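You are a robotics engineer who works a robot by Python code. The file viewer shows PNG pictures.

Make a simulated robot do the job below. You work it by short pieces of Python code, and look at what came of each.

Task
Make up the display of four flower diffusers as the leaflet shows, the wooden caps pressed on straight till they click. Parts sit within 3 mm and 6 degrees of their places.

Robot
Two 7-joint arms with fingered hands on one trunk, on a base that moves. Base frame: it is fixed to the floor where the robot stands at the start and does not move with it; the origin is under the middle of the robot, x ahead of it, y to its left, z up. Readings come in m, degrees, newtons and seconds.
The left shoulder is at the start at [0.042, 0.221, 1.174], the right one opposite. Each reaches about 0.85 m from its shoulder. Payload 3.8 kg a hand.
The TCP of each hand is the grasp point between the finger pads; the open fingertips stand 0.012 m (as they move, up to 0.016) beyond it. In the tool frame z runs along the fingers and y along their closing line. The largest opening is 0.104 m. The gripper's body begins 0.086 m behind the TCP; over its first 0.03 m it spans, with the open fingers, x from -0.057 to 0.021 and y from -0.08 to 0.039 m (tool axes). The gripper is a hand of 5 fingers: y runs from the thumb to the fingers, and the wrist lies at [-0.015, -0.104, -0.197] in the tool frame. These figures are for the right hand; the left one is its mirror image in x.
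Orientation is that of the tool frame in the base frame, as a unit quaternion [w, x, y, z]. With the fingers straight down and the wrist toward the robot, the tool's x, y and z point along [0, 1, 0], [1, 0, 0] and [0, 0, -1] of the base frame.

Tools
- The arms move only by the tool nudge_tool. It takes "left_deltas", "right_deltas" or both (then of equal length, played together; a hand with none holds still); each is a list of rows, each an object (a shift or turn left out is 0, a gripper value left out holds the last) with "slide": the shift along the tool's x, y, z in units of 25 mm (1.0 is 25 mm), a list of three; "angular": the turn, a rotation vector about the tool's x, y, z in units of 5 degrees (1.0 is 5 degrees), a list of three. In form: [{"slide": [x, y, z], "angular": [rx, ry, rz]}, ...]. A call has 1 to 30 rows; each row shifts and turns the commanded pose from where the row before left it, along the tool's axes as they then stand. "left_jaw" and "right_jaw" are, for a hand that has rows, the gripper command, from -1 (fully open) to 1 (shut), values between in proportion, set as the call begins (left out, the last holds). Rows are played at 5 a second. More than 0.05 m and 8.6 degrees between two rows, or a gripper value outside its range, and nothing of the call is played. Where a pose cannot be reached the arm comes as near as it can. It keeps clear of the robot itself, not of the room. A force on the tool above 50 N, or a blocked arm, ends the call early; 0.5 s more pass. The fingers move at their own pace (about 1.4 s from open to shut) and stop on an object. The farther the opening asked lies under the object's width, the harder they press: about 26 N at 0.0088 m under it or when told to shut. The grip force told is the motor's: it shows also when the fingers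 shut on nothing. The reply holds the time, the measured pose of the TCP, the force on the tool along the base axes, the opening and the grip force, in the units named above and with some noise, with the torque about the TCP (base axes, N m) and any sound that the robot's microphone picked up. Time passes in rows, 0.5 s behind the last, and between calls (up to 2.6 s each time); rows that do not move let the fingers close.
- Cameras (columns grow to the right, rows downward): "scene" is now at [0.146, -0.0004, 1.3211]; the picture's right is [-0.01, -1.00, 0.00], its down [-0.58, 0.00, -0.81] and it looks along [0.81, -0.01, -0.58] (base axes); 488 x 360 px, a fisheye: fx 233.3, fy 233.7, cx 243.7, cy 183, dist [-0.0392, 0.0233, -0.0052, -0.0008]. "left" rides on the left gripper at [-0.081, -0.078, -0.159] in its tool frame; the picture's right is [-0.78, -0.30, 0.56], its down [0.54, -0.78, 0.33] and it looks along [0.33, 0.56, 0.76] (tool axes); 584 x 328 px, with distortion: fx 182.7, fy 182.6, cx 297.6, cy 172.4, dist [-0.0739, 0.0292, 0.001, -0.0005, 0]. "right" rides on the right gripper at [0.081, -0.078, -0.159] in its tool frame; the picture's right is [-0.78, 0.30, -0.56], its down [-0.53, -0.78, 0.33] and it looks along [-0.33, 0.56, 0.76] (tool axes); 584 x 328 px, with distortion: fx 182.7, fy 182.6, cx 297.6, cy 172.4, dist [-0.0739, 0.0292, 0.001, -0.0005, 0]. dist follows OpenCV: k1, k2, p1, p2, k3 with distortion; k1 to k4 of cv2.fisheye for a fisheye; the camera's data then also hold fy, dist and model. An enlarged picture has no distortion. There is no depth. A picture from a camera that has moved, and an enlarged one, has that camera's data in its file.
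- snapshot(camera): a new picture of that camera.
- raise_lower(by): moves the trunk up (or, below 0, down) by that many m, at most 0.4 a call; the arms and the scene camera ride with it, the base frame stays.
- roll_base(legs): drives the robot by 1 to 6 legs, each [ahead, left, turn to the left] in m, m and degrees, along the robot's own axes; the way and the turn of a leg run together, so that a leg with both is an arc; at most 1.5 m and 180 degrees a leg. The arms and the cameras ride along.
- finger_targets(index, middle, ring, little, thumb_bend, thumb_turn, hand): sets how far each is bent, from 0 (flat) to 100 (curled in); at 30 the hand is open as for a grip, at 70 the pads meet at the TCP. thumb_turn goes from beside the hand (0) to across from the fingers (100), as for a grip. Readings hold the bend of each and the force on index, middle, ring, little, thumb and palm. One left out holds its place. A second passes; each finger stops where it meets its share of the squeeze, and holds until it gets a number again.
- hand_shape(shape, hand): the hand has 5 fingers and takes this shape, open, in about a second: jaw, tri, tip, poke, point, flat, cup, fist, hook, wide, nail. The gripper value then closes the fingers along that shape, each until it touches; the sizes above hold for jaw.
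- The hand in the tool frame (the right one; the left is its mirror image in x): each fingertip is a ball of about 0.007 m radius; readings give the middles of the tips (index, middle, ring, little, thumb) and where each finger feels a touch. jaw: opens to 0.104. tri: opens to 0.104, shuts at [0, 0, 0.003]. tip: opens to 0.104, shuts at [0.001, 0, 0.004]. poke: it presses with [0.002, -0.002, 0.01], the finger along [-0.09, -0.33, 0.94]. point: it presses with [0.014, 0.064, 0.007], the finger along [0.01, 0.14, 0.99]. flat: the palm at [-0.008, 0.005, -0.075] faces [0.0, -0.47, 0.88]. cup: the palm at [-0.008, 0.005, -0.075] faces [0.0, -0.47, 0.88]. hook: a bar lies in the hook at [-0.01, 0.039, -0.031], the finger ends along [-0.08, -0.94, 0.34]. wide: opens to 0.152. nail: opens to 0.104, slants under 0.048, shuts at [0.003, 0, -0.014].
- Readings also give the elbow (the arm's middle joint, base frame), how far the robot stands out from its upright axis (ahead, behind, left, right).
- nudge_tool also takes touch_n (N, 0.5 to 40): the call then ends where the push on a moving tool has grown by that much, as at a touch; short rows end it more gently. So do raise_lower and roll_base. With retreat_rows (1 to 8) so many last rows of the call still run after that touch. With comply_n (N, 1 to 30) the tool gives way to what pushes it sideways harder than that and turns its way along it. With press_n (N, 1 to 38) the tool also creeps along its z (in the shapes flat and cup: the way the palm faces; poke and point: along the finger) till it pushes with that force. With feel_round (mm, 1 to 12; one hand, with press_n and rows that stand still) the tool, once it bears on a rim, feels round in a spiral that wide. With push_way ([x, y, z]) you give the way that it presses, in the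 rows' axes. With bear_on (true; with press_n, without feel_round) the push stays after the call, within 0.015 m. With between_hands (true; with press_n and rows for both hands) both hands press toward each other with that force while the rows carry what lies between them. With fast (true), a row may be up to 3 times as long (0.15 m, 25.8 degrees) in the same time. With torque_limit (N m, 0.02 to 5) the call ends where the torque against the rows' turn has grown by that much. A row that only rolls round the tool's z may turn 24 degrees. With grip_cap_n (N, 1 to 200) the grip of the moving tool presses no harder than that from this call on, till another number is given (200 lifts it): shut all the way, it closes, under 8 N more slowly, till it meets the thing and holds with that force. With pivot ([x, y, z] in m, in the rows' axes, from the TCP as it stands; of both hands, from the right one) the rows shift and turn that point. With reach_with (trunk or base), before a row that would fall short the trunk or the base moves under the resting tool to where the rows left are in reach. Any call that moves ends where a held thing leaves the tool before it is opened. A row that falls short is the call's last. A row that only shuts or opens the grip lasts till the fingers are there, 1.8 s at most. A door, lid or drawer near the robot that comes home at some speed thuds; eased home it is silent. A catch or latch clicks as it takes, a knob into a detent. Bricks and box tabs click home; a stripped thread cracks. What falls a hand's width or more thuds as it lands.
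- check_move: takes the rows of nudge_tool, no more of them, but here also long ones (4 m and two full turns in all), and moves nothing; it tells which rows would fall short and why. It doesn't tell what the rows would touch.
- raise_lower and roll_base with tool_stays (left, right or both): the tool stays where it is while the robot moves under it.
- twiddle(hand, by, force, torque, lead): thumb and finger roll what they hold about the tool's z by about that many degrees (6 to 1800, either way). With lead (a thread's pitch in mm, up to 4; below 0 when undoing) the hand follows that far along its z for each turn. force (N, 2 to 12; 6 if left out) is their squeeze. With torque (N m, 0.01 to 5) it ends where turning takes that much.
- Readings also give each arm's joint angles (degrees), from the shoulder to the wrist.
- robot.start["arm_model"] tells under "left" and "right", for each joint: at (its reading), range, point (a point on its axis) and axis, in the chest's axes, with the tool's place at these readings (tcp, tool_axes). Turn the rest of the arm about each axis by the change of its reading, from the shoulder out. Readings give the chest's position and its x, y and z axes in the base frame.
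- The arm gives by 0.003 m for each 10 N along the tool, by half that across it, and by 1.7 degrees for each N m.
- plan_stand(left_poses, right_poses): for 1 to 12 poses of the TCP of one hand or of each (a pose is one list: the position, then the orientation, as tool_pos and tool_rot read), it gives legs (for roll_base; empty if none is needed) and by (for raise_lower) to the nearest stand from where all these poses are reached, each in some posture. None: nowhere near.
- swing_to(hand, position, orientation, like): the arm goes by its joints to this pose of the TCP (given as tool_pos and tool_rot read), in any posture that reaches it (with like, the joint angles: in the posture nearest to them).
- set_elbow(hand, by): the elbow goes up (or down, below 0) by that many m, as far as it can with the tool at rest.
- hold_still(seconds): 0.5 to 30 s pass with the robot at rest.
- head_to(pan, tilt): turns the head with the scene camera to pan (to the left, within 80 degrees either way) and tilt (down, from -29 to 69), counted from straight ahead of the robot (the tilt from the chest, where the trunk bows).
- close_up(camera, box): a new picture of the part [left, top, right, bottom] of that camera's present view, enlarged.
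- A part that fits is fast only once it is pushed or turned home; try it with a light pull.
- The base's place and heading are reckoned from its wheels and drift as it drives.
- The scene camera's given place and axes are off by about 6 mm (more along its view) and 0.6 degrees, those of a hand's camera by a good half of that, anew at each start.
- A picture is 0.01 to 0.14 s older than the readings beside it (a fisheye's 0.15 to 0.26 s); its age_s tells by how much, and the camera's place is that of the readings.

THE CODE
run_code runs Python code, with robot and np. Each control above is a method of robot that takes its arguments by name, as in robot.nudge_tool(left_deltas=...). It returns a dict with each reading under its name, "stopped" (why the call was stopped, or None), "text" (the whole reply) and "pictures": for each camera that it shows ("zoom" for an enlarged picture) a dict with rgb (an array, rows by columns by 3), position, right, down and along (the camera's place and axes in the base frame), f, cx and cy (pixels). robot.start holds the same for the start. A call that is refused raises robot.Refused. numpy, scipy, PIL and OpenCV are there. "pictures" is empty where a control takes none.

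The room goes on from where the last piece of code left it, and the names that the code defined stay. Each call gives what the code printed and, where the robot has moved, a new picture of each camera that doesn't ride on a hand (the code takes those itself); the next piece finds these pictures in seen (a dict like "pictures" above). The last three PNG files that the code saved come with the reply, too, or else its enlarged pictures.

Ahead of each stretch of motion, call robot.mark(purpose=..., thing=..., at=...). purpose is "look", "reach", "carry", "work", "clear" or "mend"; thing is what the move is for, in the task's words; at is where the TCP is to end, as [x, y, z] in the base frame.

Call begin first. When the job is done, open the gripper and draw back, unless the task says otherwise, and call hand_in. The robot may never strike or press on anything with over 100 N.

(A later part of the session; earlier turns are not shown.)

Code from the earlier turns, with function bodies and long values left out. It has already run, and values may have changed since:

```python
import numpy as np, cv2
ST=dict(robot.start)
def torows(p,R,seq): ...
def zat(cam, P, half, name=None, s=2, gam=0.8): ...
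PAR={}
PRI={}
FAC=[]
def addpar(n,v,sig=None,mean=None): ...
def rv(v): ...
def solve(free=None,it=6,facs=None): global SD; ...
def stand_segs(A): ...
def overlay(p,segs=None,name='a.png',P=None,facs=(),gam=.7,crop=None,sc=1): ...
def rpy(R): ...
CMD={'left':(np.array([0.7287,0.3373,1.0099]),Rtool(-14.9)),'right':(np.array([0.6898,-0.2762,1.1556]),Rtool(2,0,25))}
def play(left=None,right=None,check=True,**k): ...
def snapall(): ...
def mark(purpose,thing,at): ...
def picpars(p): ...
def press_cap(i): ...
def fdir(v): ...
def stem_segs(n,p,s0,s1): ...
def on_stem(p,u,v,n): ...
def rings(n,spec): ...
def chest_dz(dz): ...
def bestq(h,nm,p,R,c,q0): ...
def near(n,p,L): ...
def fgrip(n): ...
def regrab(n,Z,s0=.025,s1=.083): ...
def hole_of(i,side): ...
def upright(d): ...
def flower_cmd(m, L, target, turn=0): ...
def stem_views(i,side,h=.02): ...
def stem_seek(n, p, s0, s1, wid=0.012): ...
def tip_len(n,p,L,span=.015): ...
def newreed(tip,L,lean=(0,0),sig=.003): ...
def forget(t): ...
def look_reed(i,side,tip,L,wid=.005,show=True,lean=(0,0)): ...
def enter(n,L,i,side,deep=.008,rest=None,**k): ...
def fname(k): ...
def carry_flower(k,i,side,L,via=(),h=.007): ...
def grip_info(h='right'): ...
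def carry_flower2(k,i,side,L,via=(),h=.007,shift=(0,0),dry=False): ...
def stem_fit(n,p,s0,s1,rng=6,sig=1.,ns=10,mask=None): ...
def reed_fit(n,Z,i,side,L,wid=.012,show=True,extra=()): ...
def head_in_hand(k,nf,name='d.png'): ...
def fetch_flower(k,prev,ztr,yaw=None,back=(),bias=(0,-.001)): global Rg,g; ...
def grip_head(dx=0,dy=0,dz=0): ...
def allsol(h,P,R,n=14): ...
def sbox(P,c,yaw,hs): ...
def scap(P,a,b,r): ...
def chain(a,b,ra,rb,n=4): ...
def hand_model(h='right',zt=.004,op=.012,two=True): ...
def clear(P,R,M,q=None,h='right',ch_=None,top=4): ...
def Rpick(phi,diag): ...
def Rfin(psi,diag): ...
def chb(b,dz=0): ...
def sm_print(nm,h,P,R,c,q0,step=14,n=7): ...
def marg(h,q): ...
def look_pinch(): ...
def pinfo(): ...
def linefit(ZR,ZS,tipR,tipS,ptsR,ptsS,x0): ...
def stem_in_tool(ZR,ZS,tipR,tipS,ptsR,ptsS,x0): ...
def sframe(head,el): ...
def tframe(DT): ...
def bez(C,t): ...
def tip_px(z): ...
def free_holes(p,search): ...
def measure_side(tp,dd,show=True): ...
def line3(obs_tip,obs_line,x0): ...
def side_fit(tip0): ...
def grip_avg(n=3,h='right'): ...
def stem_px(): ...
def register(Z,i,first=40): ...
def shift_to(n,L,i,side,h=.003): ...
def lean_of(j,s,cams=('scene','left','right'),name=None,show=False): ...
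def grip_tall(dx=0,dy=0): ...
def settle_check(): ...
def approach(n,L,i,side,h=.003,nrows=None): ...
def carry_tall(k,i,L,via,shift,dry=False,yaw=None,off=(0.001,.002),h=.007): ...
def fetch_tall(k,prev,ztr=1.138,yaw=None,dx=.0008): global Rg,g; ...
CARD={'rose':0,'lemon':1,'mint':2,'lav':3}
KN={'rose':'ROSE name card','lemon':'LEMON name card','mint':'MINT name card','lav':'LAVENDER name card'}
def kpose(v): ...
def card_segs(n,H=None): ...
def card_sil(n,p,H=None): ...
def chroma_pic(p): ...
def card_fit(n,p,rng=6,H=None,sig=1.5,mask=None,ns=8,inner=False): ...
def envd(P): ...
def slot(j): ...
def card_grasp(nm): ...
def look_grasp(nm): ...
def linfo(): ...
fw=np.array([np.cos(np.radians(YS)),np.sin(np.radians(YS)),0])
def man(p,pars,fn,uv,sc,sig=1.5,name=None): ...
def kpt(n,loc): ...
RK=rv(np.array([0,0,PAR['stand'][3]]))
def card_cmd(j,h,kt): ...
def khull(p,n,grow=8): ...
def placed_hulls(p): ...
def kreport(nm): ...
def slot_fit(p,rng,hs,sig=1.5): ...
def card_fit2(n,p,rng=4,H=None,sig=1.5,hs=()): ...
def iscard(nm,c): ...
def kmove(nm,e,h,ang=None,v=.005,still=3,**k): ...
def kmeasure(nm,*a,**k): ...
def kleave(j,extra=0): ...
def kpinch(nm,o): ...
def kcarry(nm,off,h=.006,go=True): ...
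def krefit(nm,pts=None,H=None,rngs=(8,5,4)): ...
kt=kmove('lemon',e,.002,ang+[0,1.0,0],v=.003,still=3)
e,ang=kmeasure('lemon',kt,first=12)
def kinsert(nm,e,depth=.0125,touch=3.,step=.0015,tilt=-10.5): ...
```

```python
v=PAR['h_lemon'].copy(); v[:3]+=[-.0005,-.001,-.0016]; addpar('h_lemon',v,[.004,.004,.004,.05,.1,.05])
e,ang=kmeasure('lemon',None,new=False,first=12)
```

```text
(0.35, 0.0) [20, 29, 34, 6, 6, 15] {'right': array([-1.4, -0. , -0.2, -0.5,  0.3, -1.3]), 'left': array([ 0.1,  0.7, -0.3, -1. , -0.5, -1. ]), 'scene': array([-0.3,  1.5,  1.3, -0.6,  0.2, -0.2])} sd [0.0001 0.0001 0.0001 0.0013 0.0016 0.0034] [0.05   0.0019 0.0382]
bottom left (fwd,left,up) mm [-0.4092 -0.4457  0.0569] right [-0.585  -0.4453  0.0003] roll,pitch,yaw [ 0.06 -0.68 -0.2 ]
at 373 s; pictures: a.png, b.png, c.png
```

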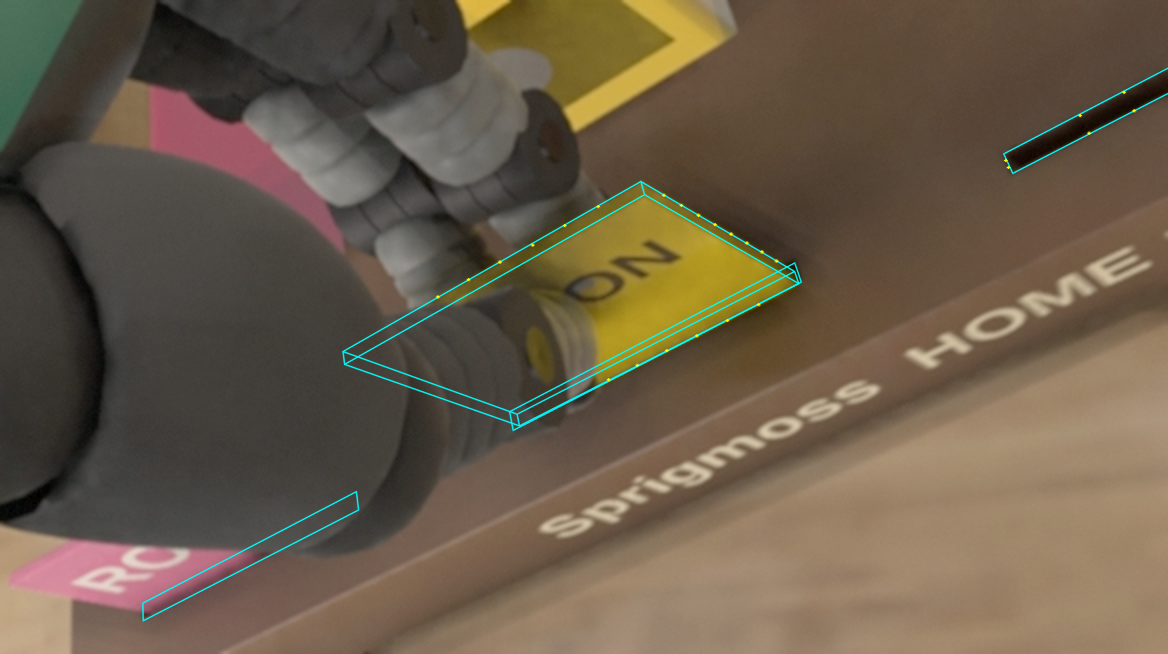

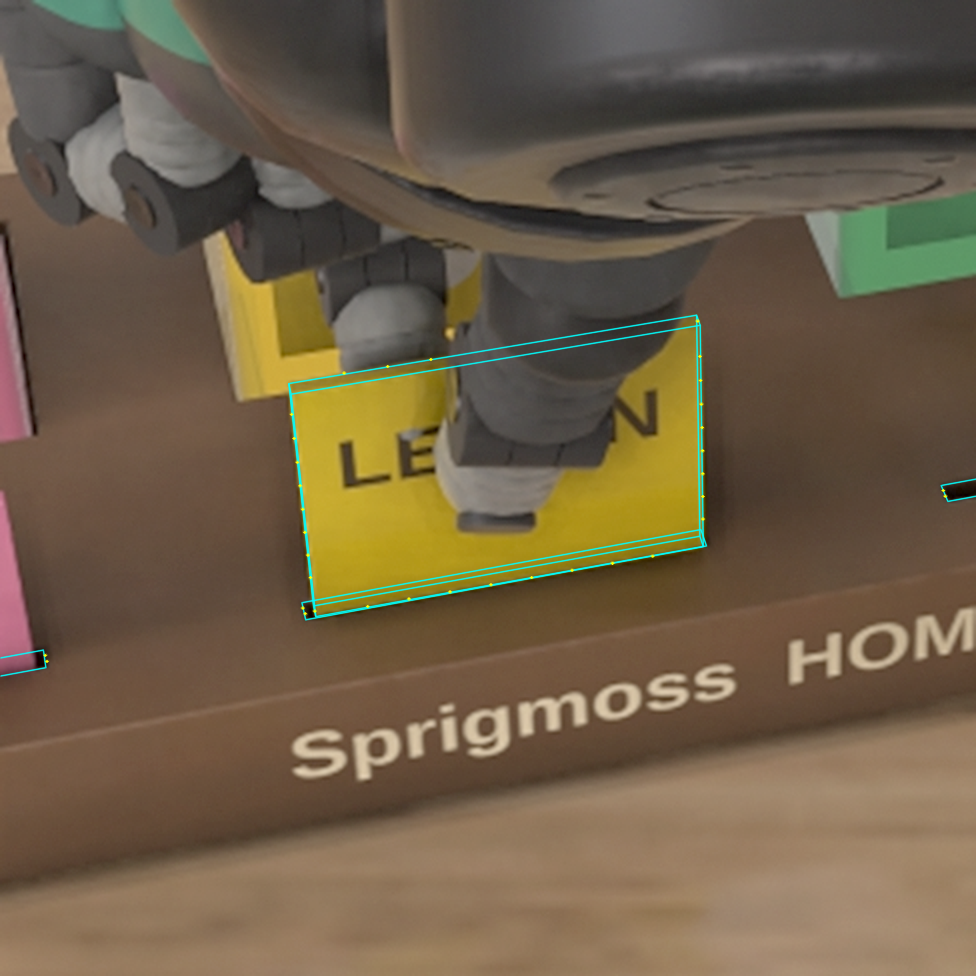

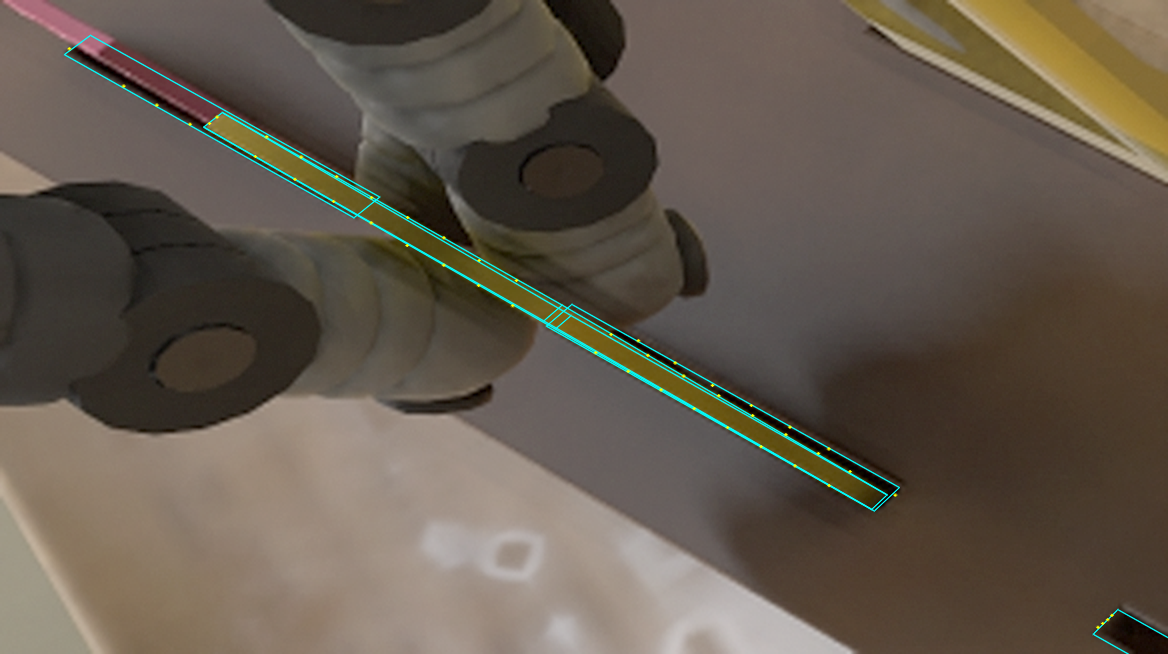

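```python
def kinsert(nm,e,depth=.0125,touch=3.,step=.0015,tilt=-10.5,up=0.,add=(0,0)):
    P,R=CMD['left']; d=RK@np.array([-e[0]+add[0],-e[1]+add[1],0]); tot=e[2]+depth; n=int(np.ceil(tot/step)); piv=np.array([0,.0006,.0036]); lean=min(0,tilt-rpy(R)[1])
    seq=[(P+d+[0,0,up],R)]*2 if up else []
    for i in range(n):
        dz=tot*(i+1)/n-(.0007 if i==0 else 0); f=np.clip((dz-e[2]-.0035)/.006,0,1); R1=RK@rv(np.radians([0,lean*f,0]))@RK.T@R
        seq.append((P+R@piv+d+[0,0,-dz]-R1@piv,R1))
    z0=ST['left_tool_pos'][2]; r=play(left=torows(P,R,seq),touch_n=touch); print('sank',(z0-ST['left_tool_pos'][2])*1000,'depth',(z0-ST['left_tool_pos'][2]-e[2])*1000); linfo()
    s=slot(CARD[nm]); snapall(); c=s+[0,0,.014]; zat('left',c,.04,'a.png'); zat('scene',c,.045,'b.png'); zat('right',s+fw*.02+[0,0,.04],.07,'c.png')
kinsert('lemon',e,up=.001,add=(-.0001,0),depth=.0115)
```

```text
t 374.6 stopped: stopped in row 5 (left hand): the force on the tool changed by as much as was asked; the commanded pose now lies on the row's line, as far along as the tool got | left [0.6144 0.0671 0.9665] [ 2.35 -7.84 12.21] F [0.1, 0.0, -1.9] T [0.03, 0.0, 0.01] w 0.0 g 10.3 ff [5.1, 4.7, 0.1, 0.0, 9.8, 0.0] q [ 101   27  -88  113   48 -104   98] elbow [0.47 0.37 1.14] chest z 1.1338
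   left_touch : [[-0.0097, 0.0009, 0.0043], [0.0089, 0.0015, 0.0028], None, None, [0.0, -0.0003, 0.0032]]
   stopped in row 5 (left hand) : the force on the tool changed by as much as was asked; the commanded pose now lies on the row's line, as far along as the tool got
   cmd [0.6141 0.0671 0.9656] [ 2.55 -8.03 11.99]
sank 0.09999999999998899 depth 0.07138825645441882
  w 0.0 g 10.3 ff [5.1, 4.7, 0.1, 0.0, 9.8, 0.0] tips [[-8.7, 5.6, 4.0], [8.1, 6.7, 2.8], [0.2, -5.9, 3.1]] touch [[-0.0097, 0.0009, 0.0043], [0.0089, 0.0015, 0.0028], None, None, [0.0, -0.0003, 0.0032]] F [-0.27, 0.36, 0.13]
at 375 s; pictures: scene, a.png, b.png, c.png
```

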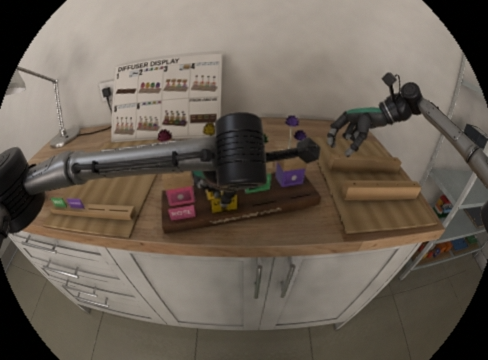

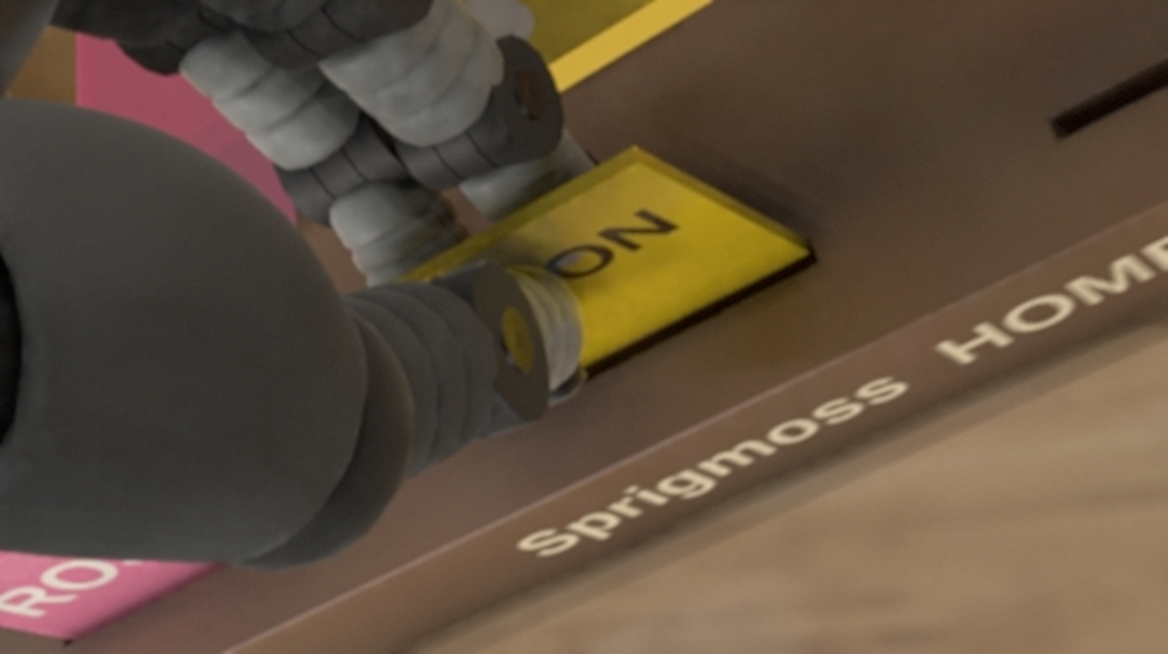

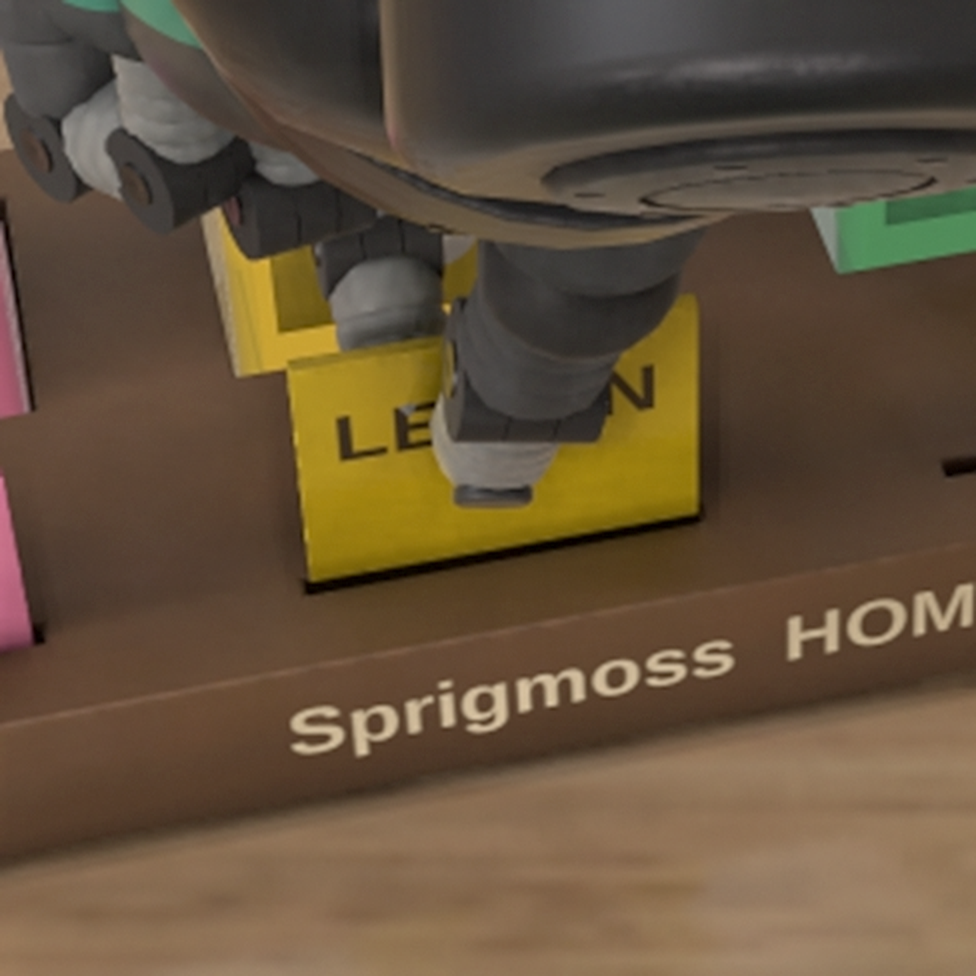

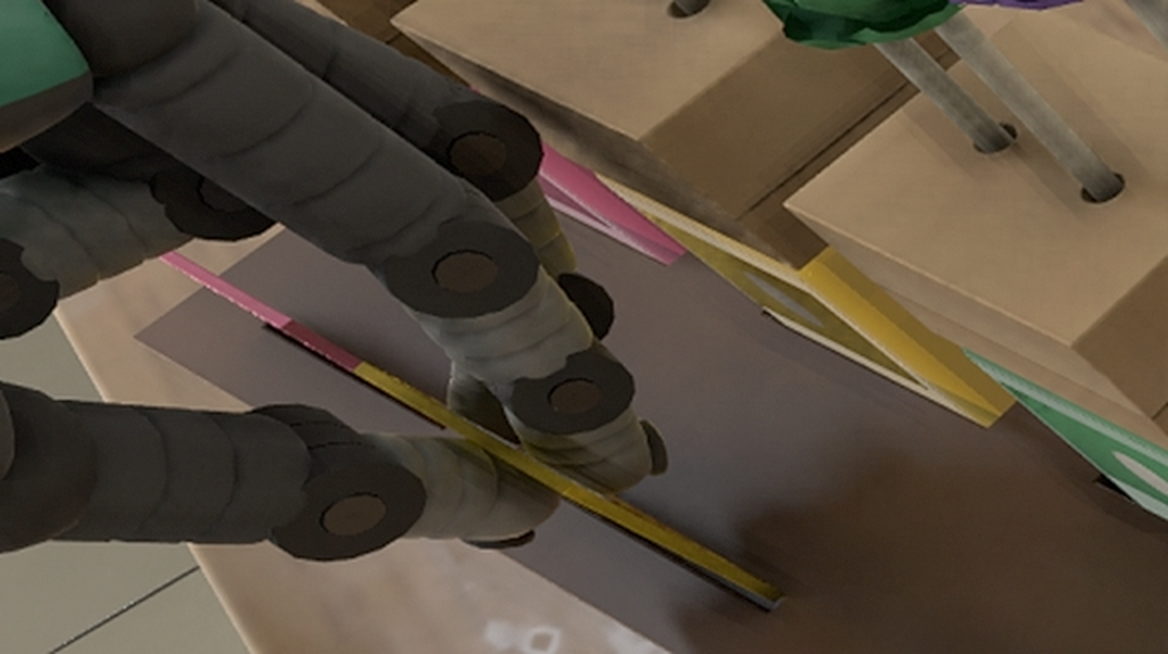

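```python
v=PAR['h_lemon'].copy(); v[:3]+=[.0006,.0005,0]; v[4]-=.02; addpar('h_lemon',v,[.004,.004,.004,.05,.1,.05])
e,ang=kmeasure('lemon',None,new=False,first=12)
```

```text
(0.34, 0.0) [19, 29, 33, 14, 13, 18] {'left': array([ 0.4,  0.4, -0.3, -1.5, -0. , -0.8]), 'scene': array([ 0. ,  1.6,  0.8, -0.6,  0.3, -0. ]), 'right': array([-1.4, -0.2, -0.1, -0.4,  0.6, -1.7])} sd [0.0001 0.0001 0.0001 0.0014 0.0017 0.0032] [0.05   0.0019 0.0382]
bottom left (fwd,left,up) mm [ 1.8632 -0.365  -0.1566] right [ 1.3106 -0.3619 -0.1616] roll,pitch,yaw [-0.01 -3.2  -0.63]
at 375 s; pictures: a.png, b.png, c.png
```

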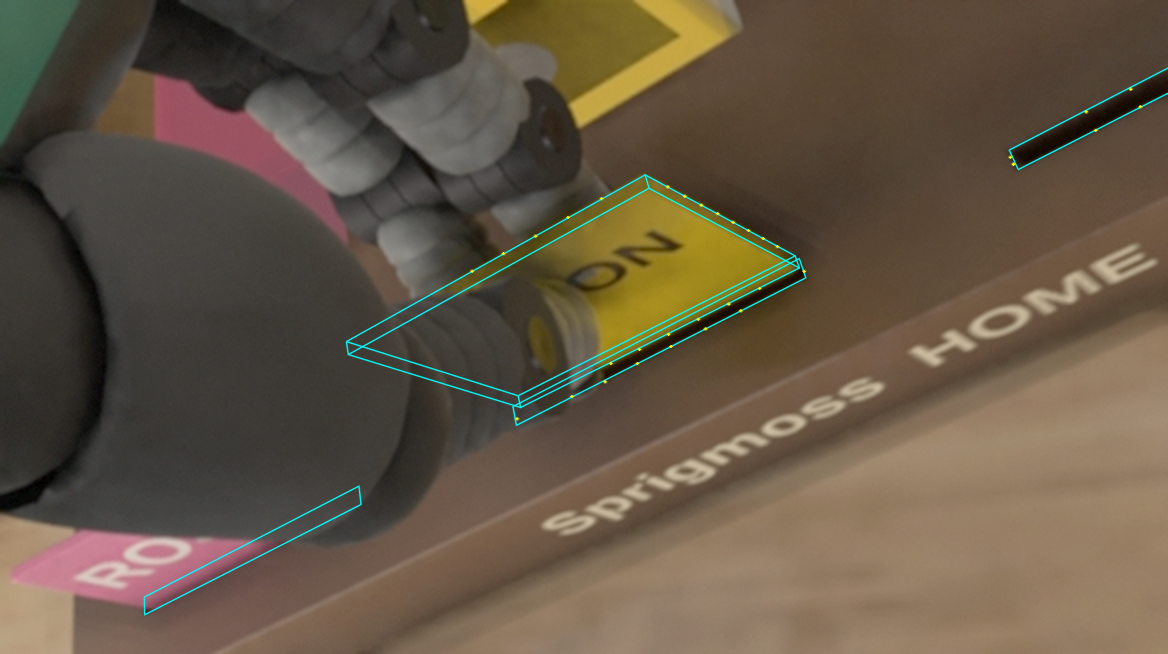

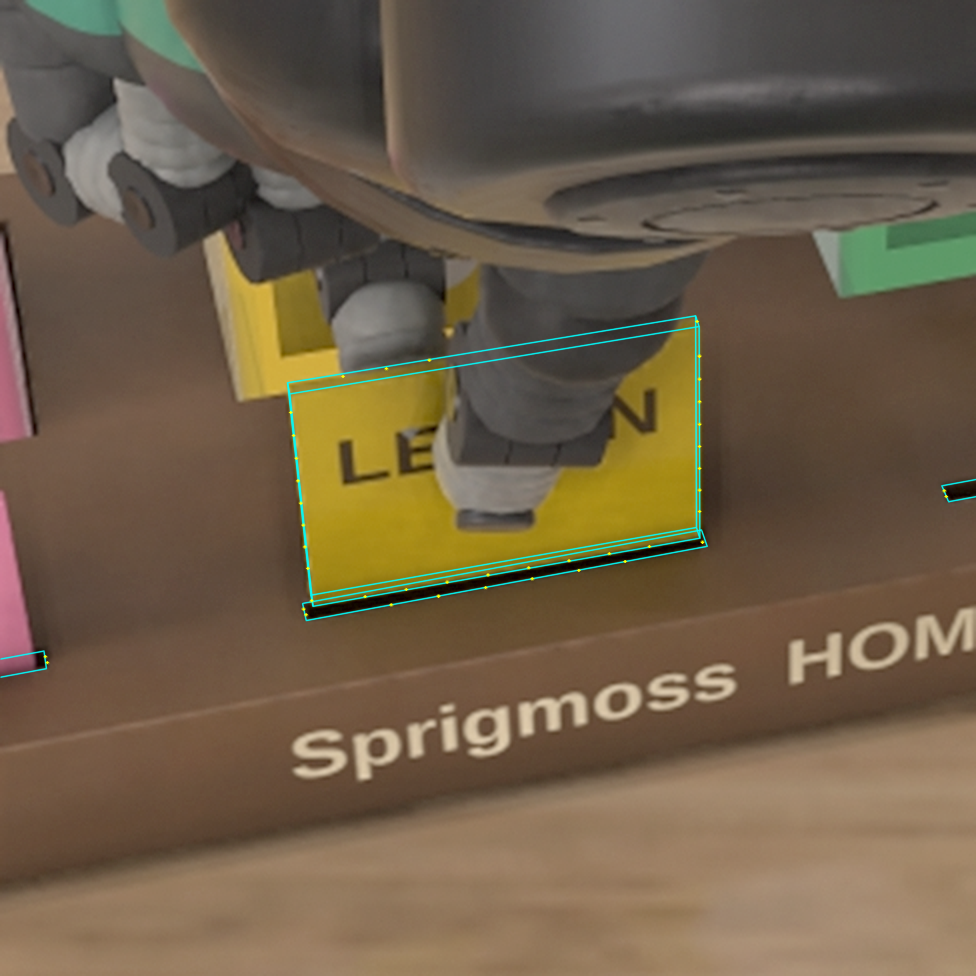

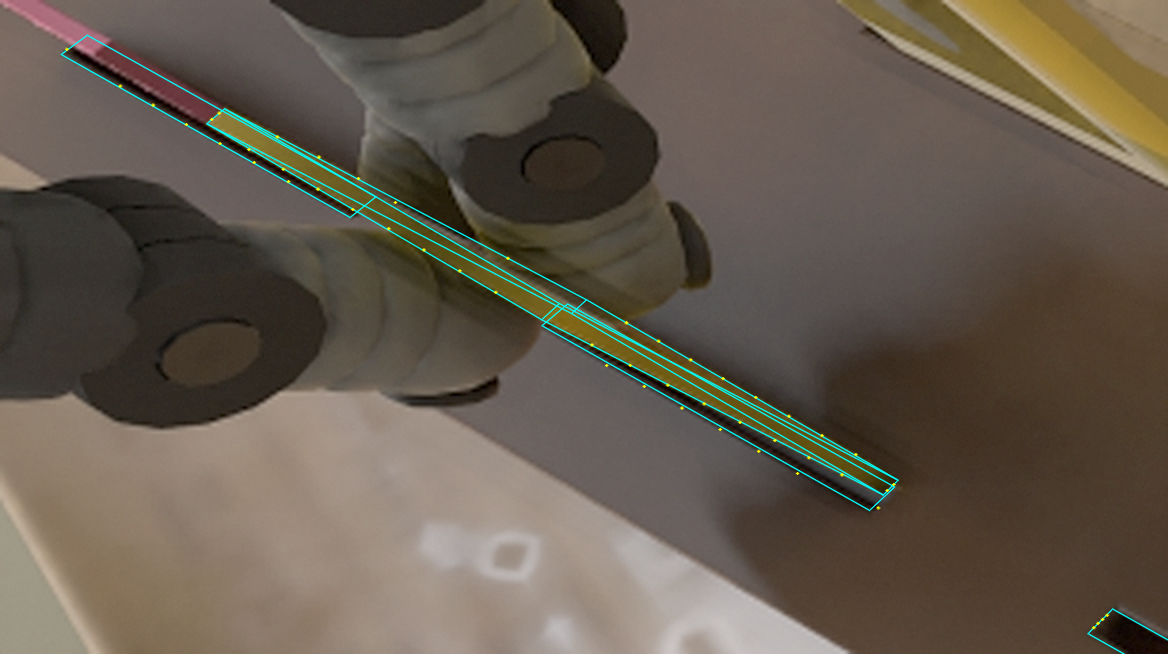

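```python
mark('mend',KN['lemon'],slot(1)+[0,0,.022])
P,R=CMD['left']; c,Rk=kpose(PAR['h_lemon']); b=c+Rk@[0,0,-PAR['kdim'][2]]; kt=(R.T@(c-P),R.T@Rk)
D=RK@rv(-np.radians([0,-1.7,-.5]))@RK.T; d=RK@np.array([-e[0],-e[1],.0018])
r=play(left=torows(P,R,[(P+[0,0,.0015],R),(b+d+D@(P-b),D@R)])+[{'slide':[0,0,0]}]*3); linfo()
e,ang=kmeasure('lemon',kt,first=12)
```

```text
t 375.8 stopped: None | left [0.6137 0.0669 0.9684] [ 2.51 -6.23 12.31] F [0.9, 0.1, -0.3] T [0.0, -0.01, 0.01] w 0.0 g 10.0 ff [5.5, 4.5, 0.0, 0.0, 10.2, 0.0] q [ 101   27  -87  112   50 -104   97] elbow [0.47 0.37 1.14] chest z 1.1339
   left_mean force : [-0.31, 0.16, 0.11]
   left_touch : [[-0.0097, 0.0007, 0.0037], [0.0088, 0.0031, 0.0025], None, None, [-0.0003, 0.0001, 0.0033]]
   right_mean force : [0.48, 0.03, 0.07]
   cmd [0.6134 0.0674 0.9674] [ 2.65 -6.33 12.48]
  w 0.0 g 10.0 ff [5.5, 4.5, 0.0, 0.0, 10.2, 0.0] tips [[-8.7, 5.6, 4.0], [8.1, 6.7, 2.8], [0.2, -5.9, 3.1]] touch [[-0.0097, 0.0007, 0.0037], [0.0088, 0.0031, 0.0025], None, None, [-0.0003, 0.0001, 0.0033]] F [-0.31, 0.16, 0.11]
(0.32, 0.0) [20, 29, 35, 14, 14, 21] {'scene': array([ 0.2,  1.4,  1. , -0.6,  0.3, -0.1]), 'right': array([-1. ,  0.1, -0.2, -0.5,  0.6, -1.4]), 'left': array([ 0.1,  0.3, -0.8, -0.9, -0.8, -0. ])} sd [0.0001 0.0001 0.0001 0.0014 0.0017 0.0031] [0.05   0.0019 0.0382]
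bottom left (fwd,left,up) mm [0.6722 1.0984 2.1844] right [0.3146 1.0997 2.1171] roll,pitch,yaw [ 0.07 -2.06 -0.41]
at 376 s; pictures: scene, a.png, b.png, c.png
```

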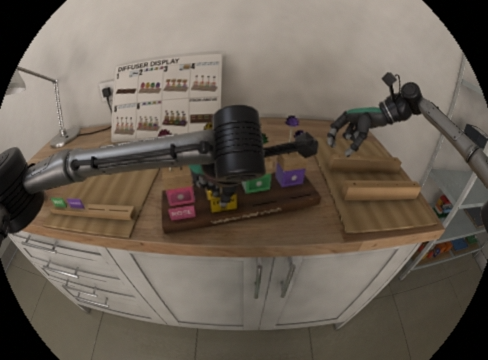

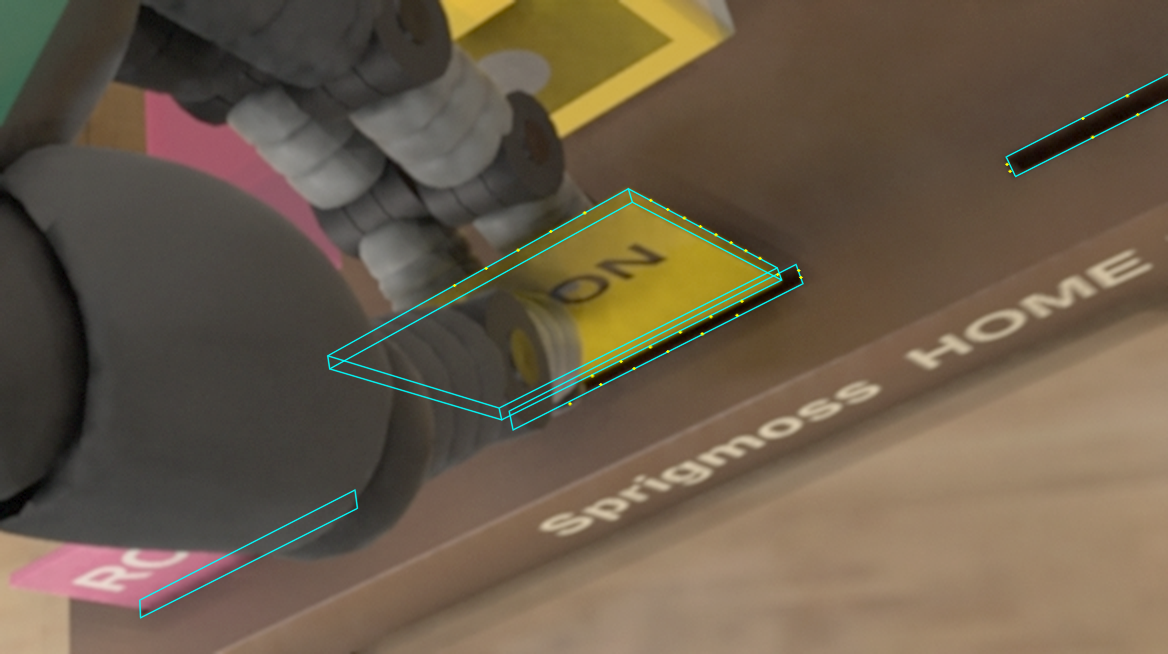

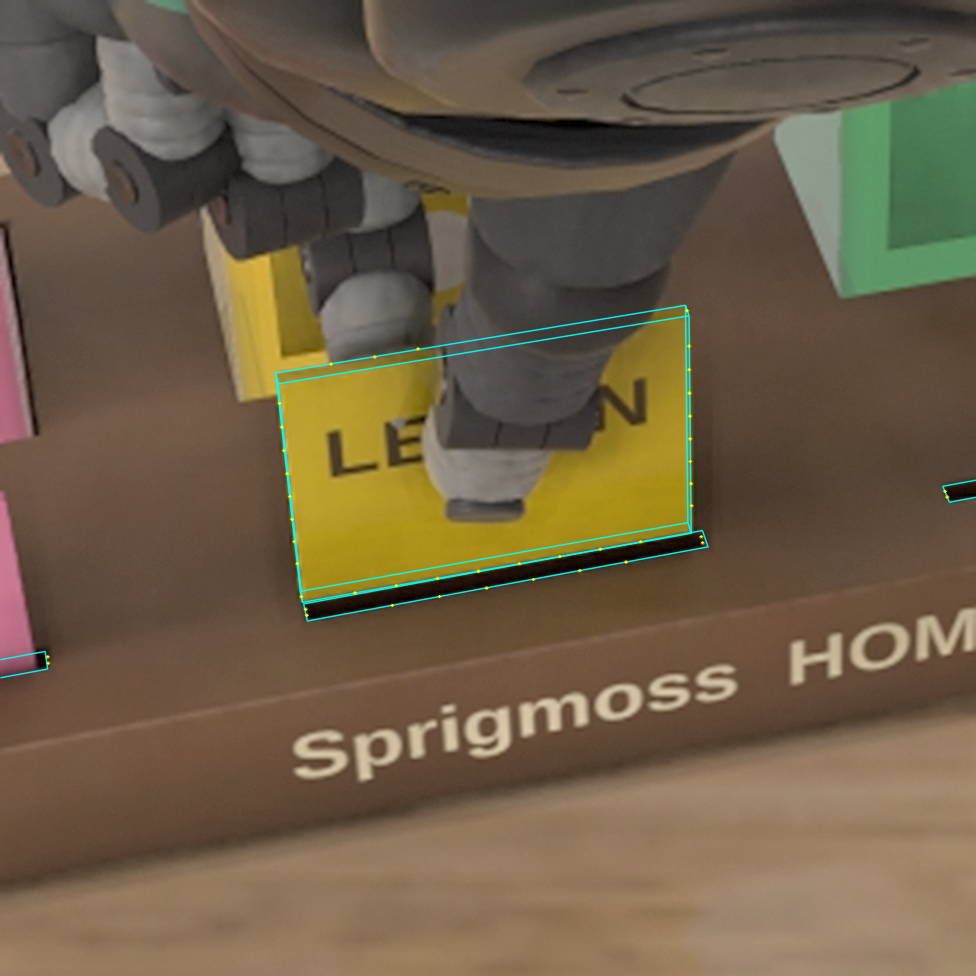

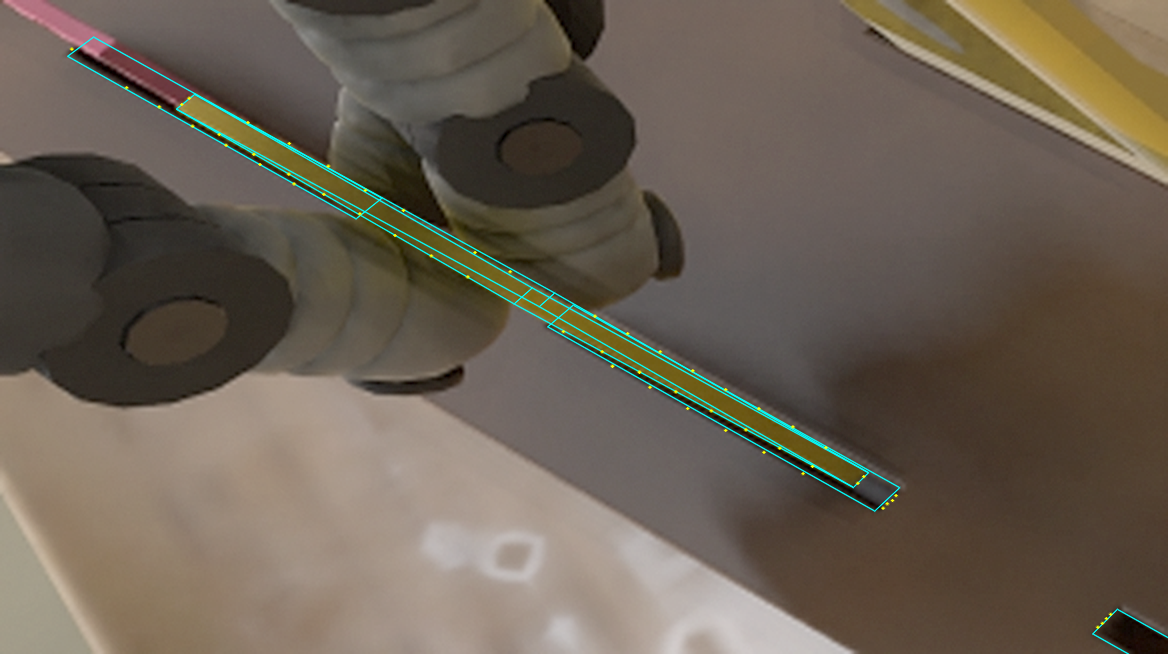

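```python
mark('carry',KN['lemon'],slot(1)+[0,0,.022])
kt=kmove('lemon',np.array([.0002,.0003,e[2]]),.0004,np.array([0,0,-.35]),v=.001,still=2)
e,ang=kmeasure('lemon',kt,first=12)
```

```text
t 376.9 stopped: None | left [0.6127 0.0671 0.9669] [ 2.41 -6.14 12.8 ] F [-0.4, 0.6, 1.0] T [-0.03, 0.03, 0.01] w 0.0 g 10.4 ff [6.0, 4.2, 0.0, 0.1, 10.2, 0.0] q [ 101   26  -87  112   50 -104   97] elbow [0.47 0.37 1.13] chest z 1.1339
   left_mean force : [0.0, 0.36, 1.52]
   left_touch : [[-0.008, 0.0013, 0.0026], [0.0092, 0.0014, 0.0025], None, None, [-0.0005, -0.0009, 0.0036]]
   right_mean force : [-0.31, 0.16, 0.12]
   cmd [0.6132 0.067  0.9657] [ 2.65 -6.33 12.83]
(0.52, 0.0) [20, 29, 35, 8, 6, 16] {'right': array([-0.3, -0.8, -0.1, -0.8, -0.2, -0.9]), 'left': array([ 0.5,  1.3, -0.2, -0.9,  0.2, -0.9]), 'scene': array([ 0.3,  1.7,  0.5, -0.6,  0.3, -0. ])} sd [0.0001 0.0001 0.0001 0.0013 0.0018 0.0034] [0.05   0.0019 0.0382]
bottom left (fwd,left,up) mm [-1.5628  0.397   0.3128] right [-0.9855  0.4003  0.3752] roll,pitch,yaw [-0.07 -0.77  0.66]
at 377 s; pictures: scene, a.png, b.png, c.png
```

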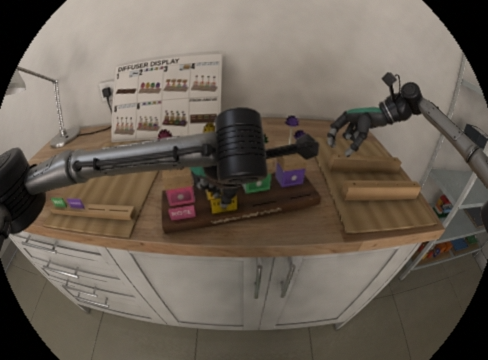

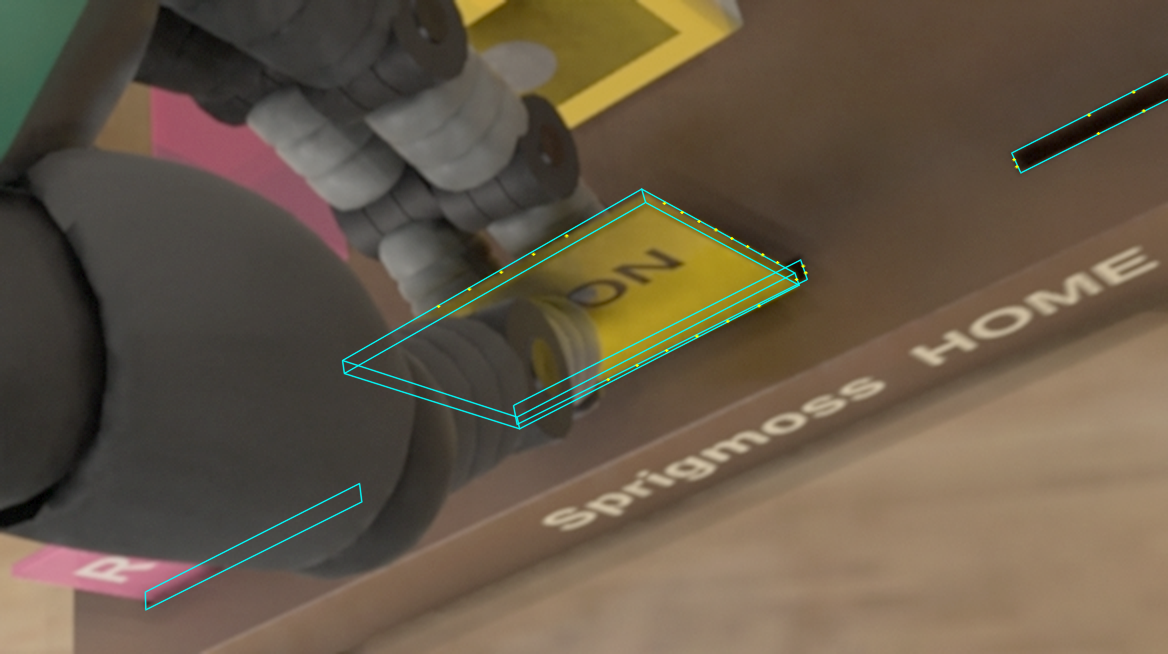

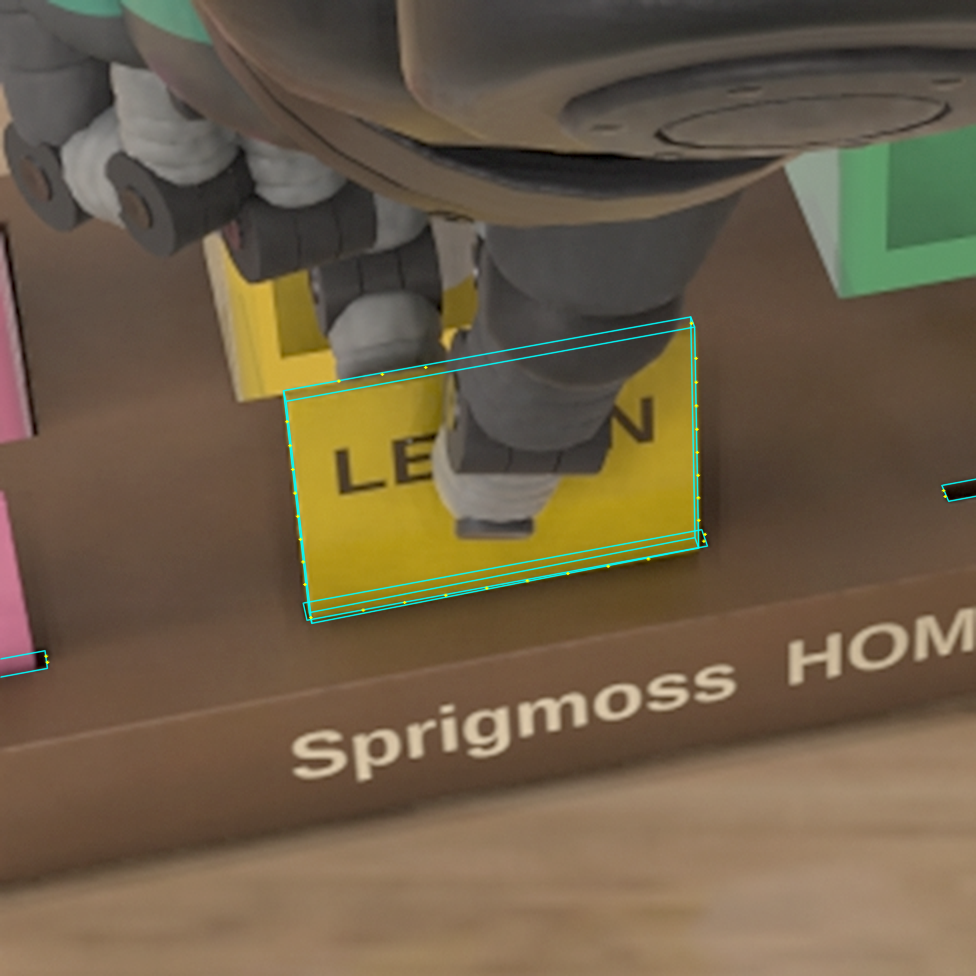

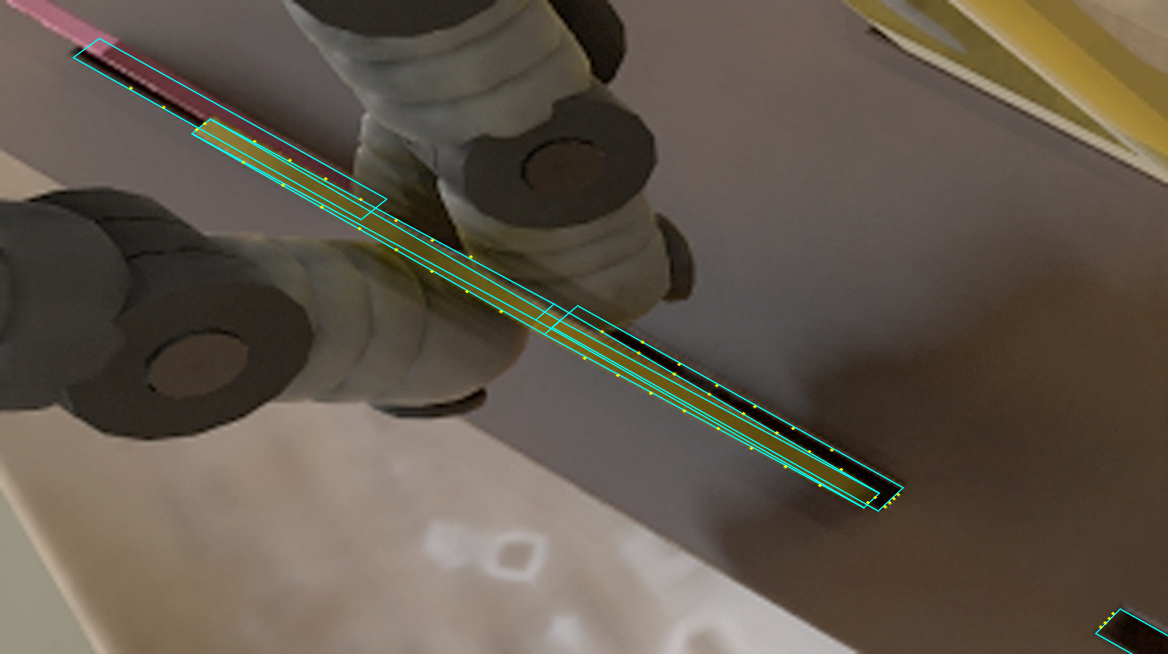

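```python
P,R=CMD['left']; c,Rk=kpose(PAR['h_lemon']); b=c+Rk@[0,0,-PAR['kdim'][2]]; kt=(R.T@(c-P),R.T@Rk); seq=[]
for i in range(1,6):
    D=RK@rv(np.radians([0,0,-.4*i/5]))@RK.T; seq.append((b+RK@np.array([.0014,-.0002,-.0004])*i/5+D@(P-b),D@R))
r=play(left=torows(P,R,seq)+[{'slide':[0,0,0]}]*2); linfo()
kt=(kt[0]+R.T@(-fw*.0003),kt[1])
e,ang=kmeasure('lemon',kt,first=12)
```

```text
t 378.5 stopped: None | left [0.6139 0.0656 0.965 ] [ 2.52 -6.06 12.39] F [-0.3, -0.4, 1.3] T [-0.01, -0.02, -0.01] w 0.0 g 10.2 ff [5.0, 4.4, 0.0, 0.0, 9.6, 0.1] q [ 101   27  -87  112   50 -103   97] elbow [0.47 0.37 1.13] chest z 1.1339
   left_mean force : [0.05, 0.14, 2.25]
   left_touch : [[-0.0073, 0.0014, 0.0032], [0.009, 0.0018, 0.0034], None, None, [0.0, -0.0017, 0.0025]]
   right_mean force : [-0.19, -0.03, 0.04]
   cmd [0.6147 0.0671 0.9653] [ 2.65 -6.33 12.43]
  w 0.0 g 10.2 ff [5.0, 4.4, 0.0, 0.0, 9.6, 0.1] tips [[-8.6, 5.2, 4.7], [8.1, 6.7, 2.8], [0.2, -5.9, 3.1]] touch [[-0.0073, 0.0014, 0.0032], [0.009, 0.0018, 0.0034], None, None, [0.0, -0.0017, 0.0025]] F [0.05, 0.14, 2.25]
(0.27, 0.0) [21, 29, 35, 8, 7, 19] {'right': array([-1. ,  0.1, -0. , -0.6,  0.3, -1. ]), 'left': array([ 0.4,  0.4,  0. , -1.2,  0.8,  0.1]), 'scene': array([ 0.5,  1.4,  0.5, -0.5,  0.2, -0.2])} sd [0.0001 0.0001 0.0001 0.0014 0.0016 0.0031] [0.05   0.0019 0.0382]
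bottom left (fwd,left,up) mm [-0.517   0.2388  0.2299] right [-0.8205  0.2397  0.1843] roll,pitch,yaw [ 0.05  0.56 -0.35]
at 378 s; pictures: scene, a.png, b.png, c.png
```

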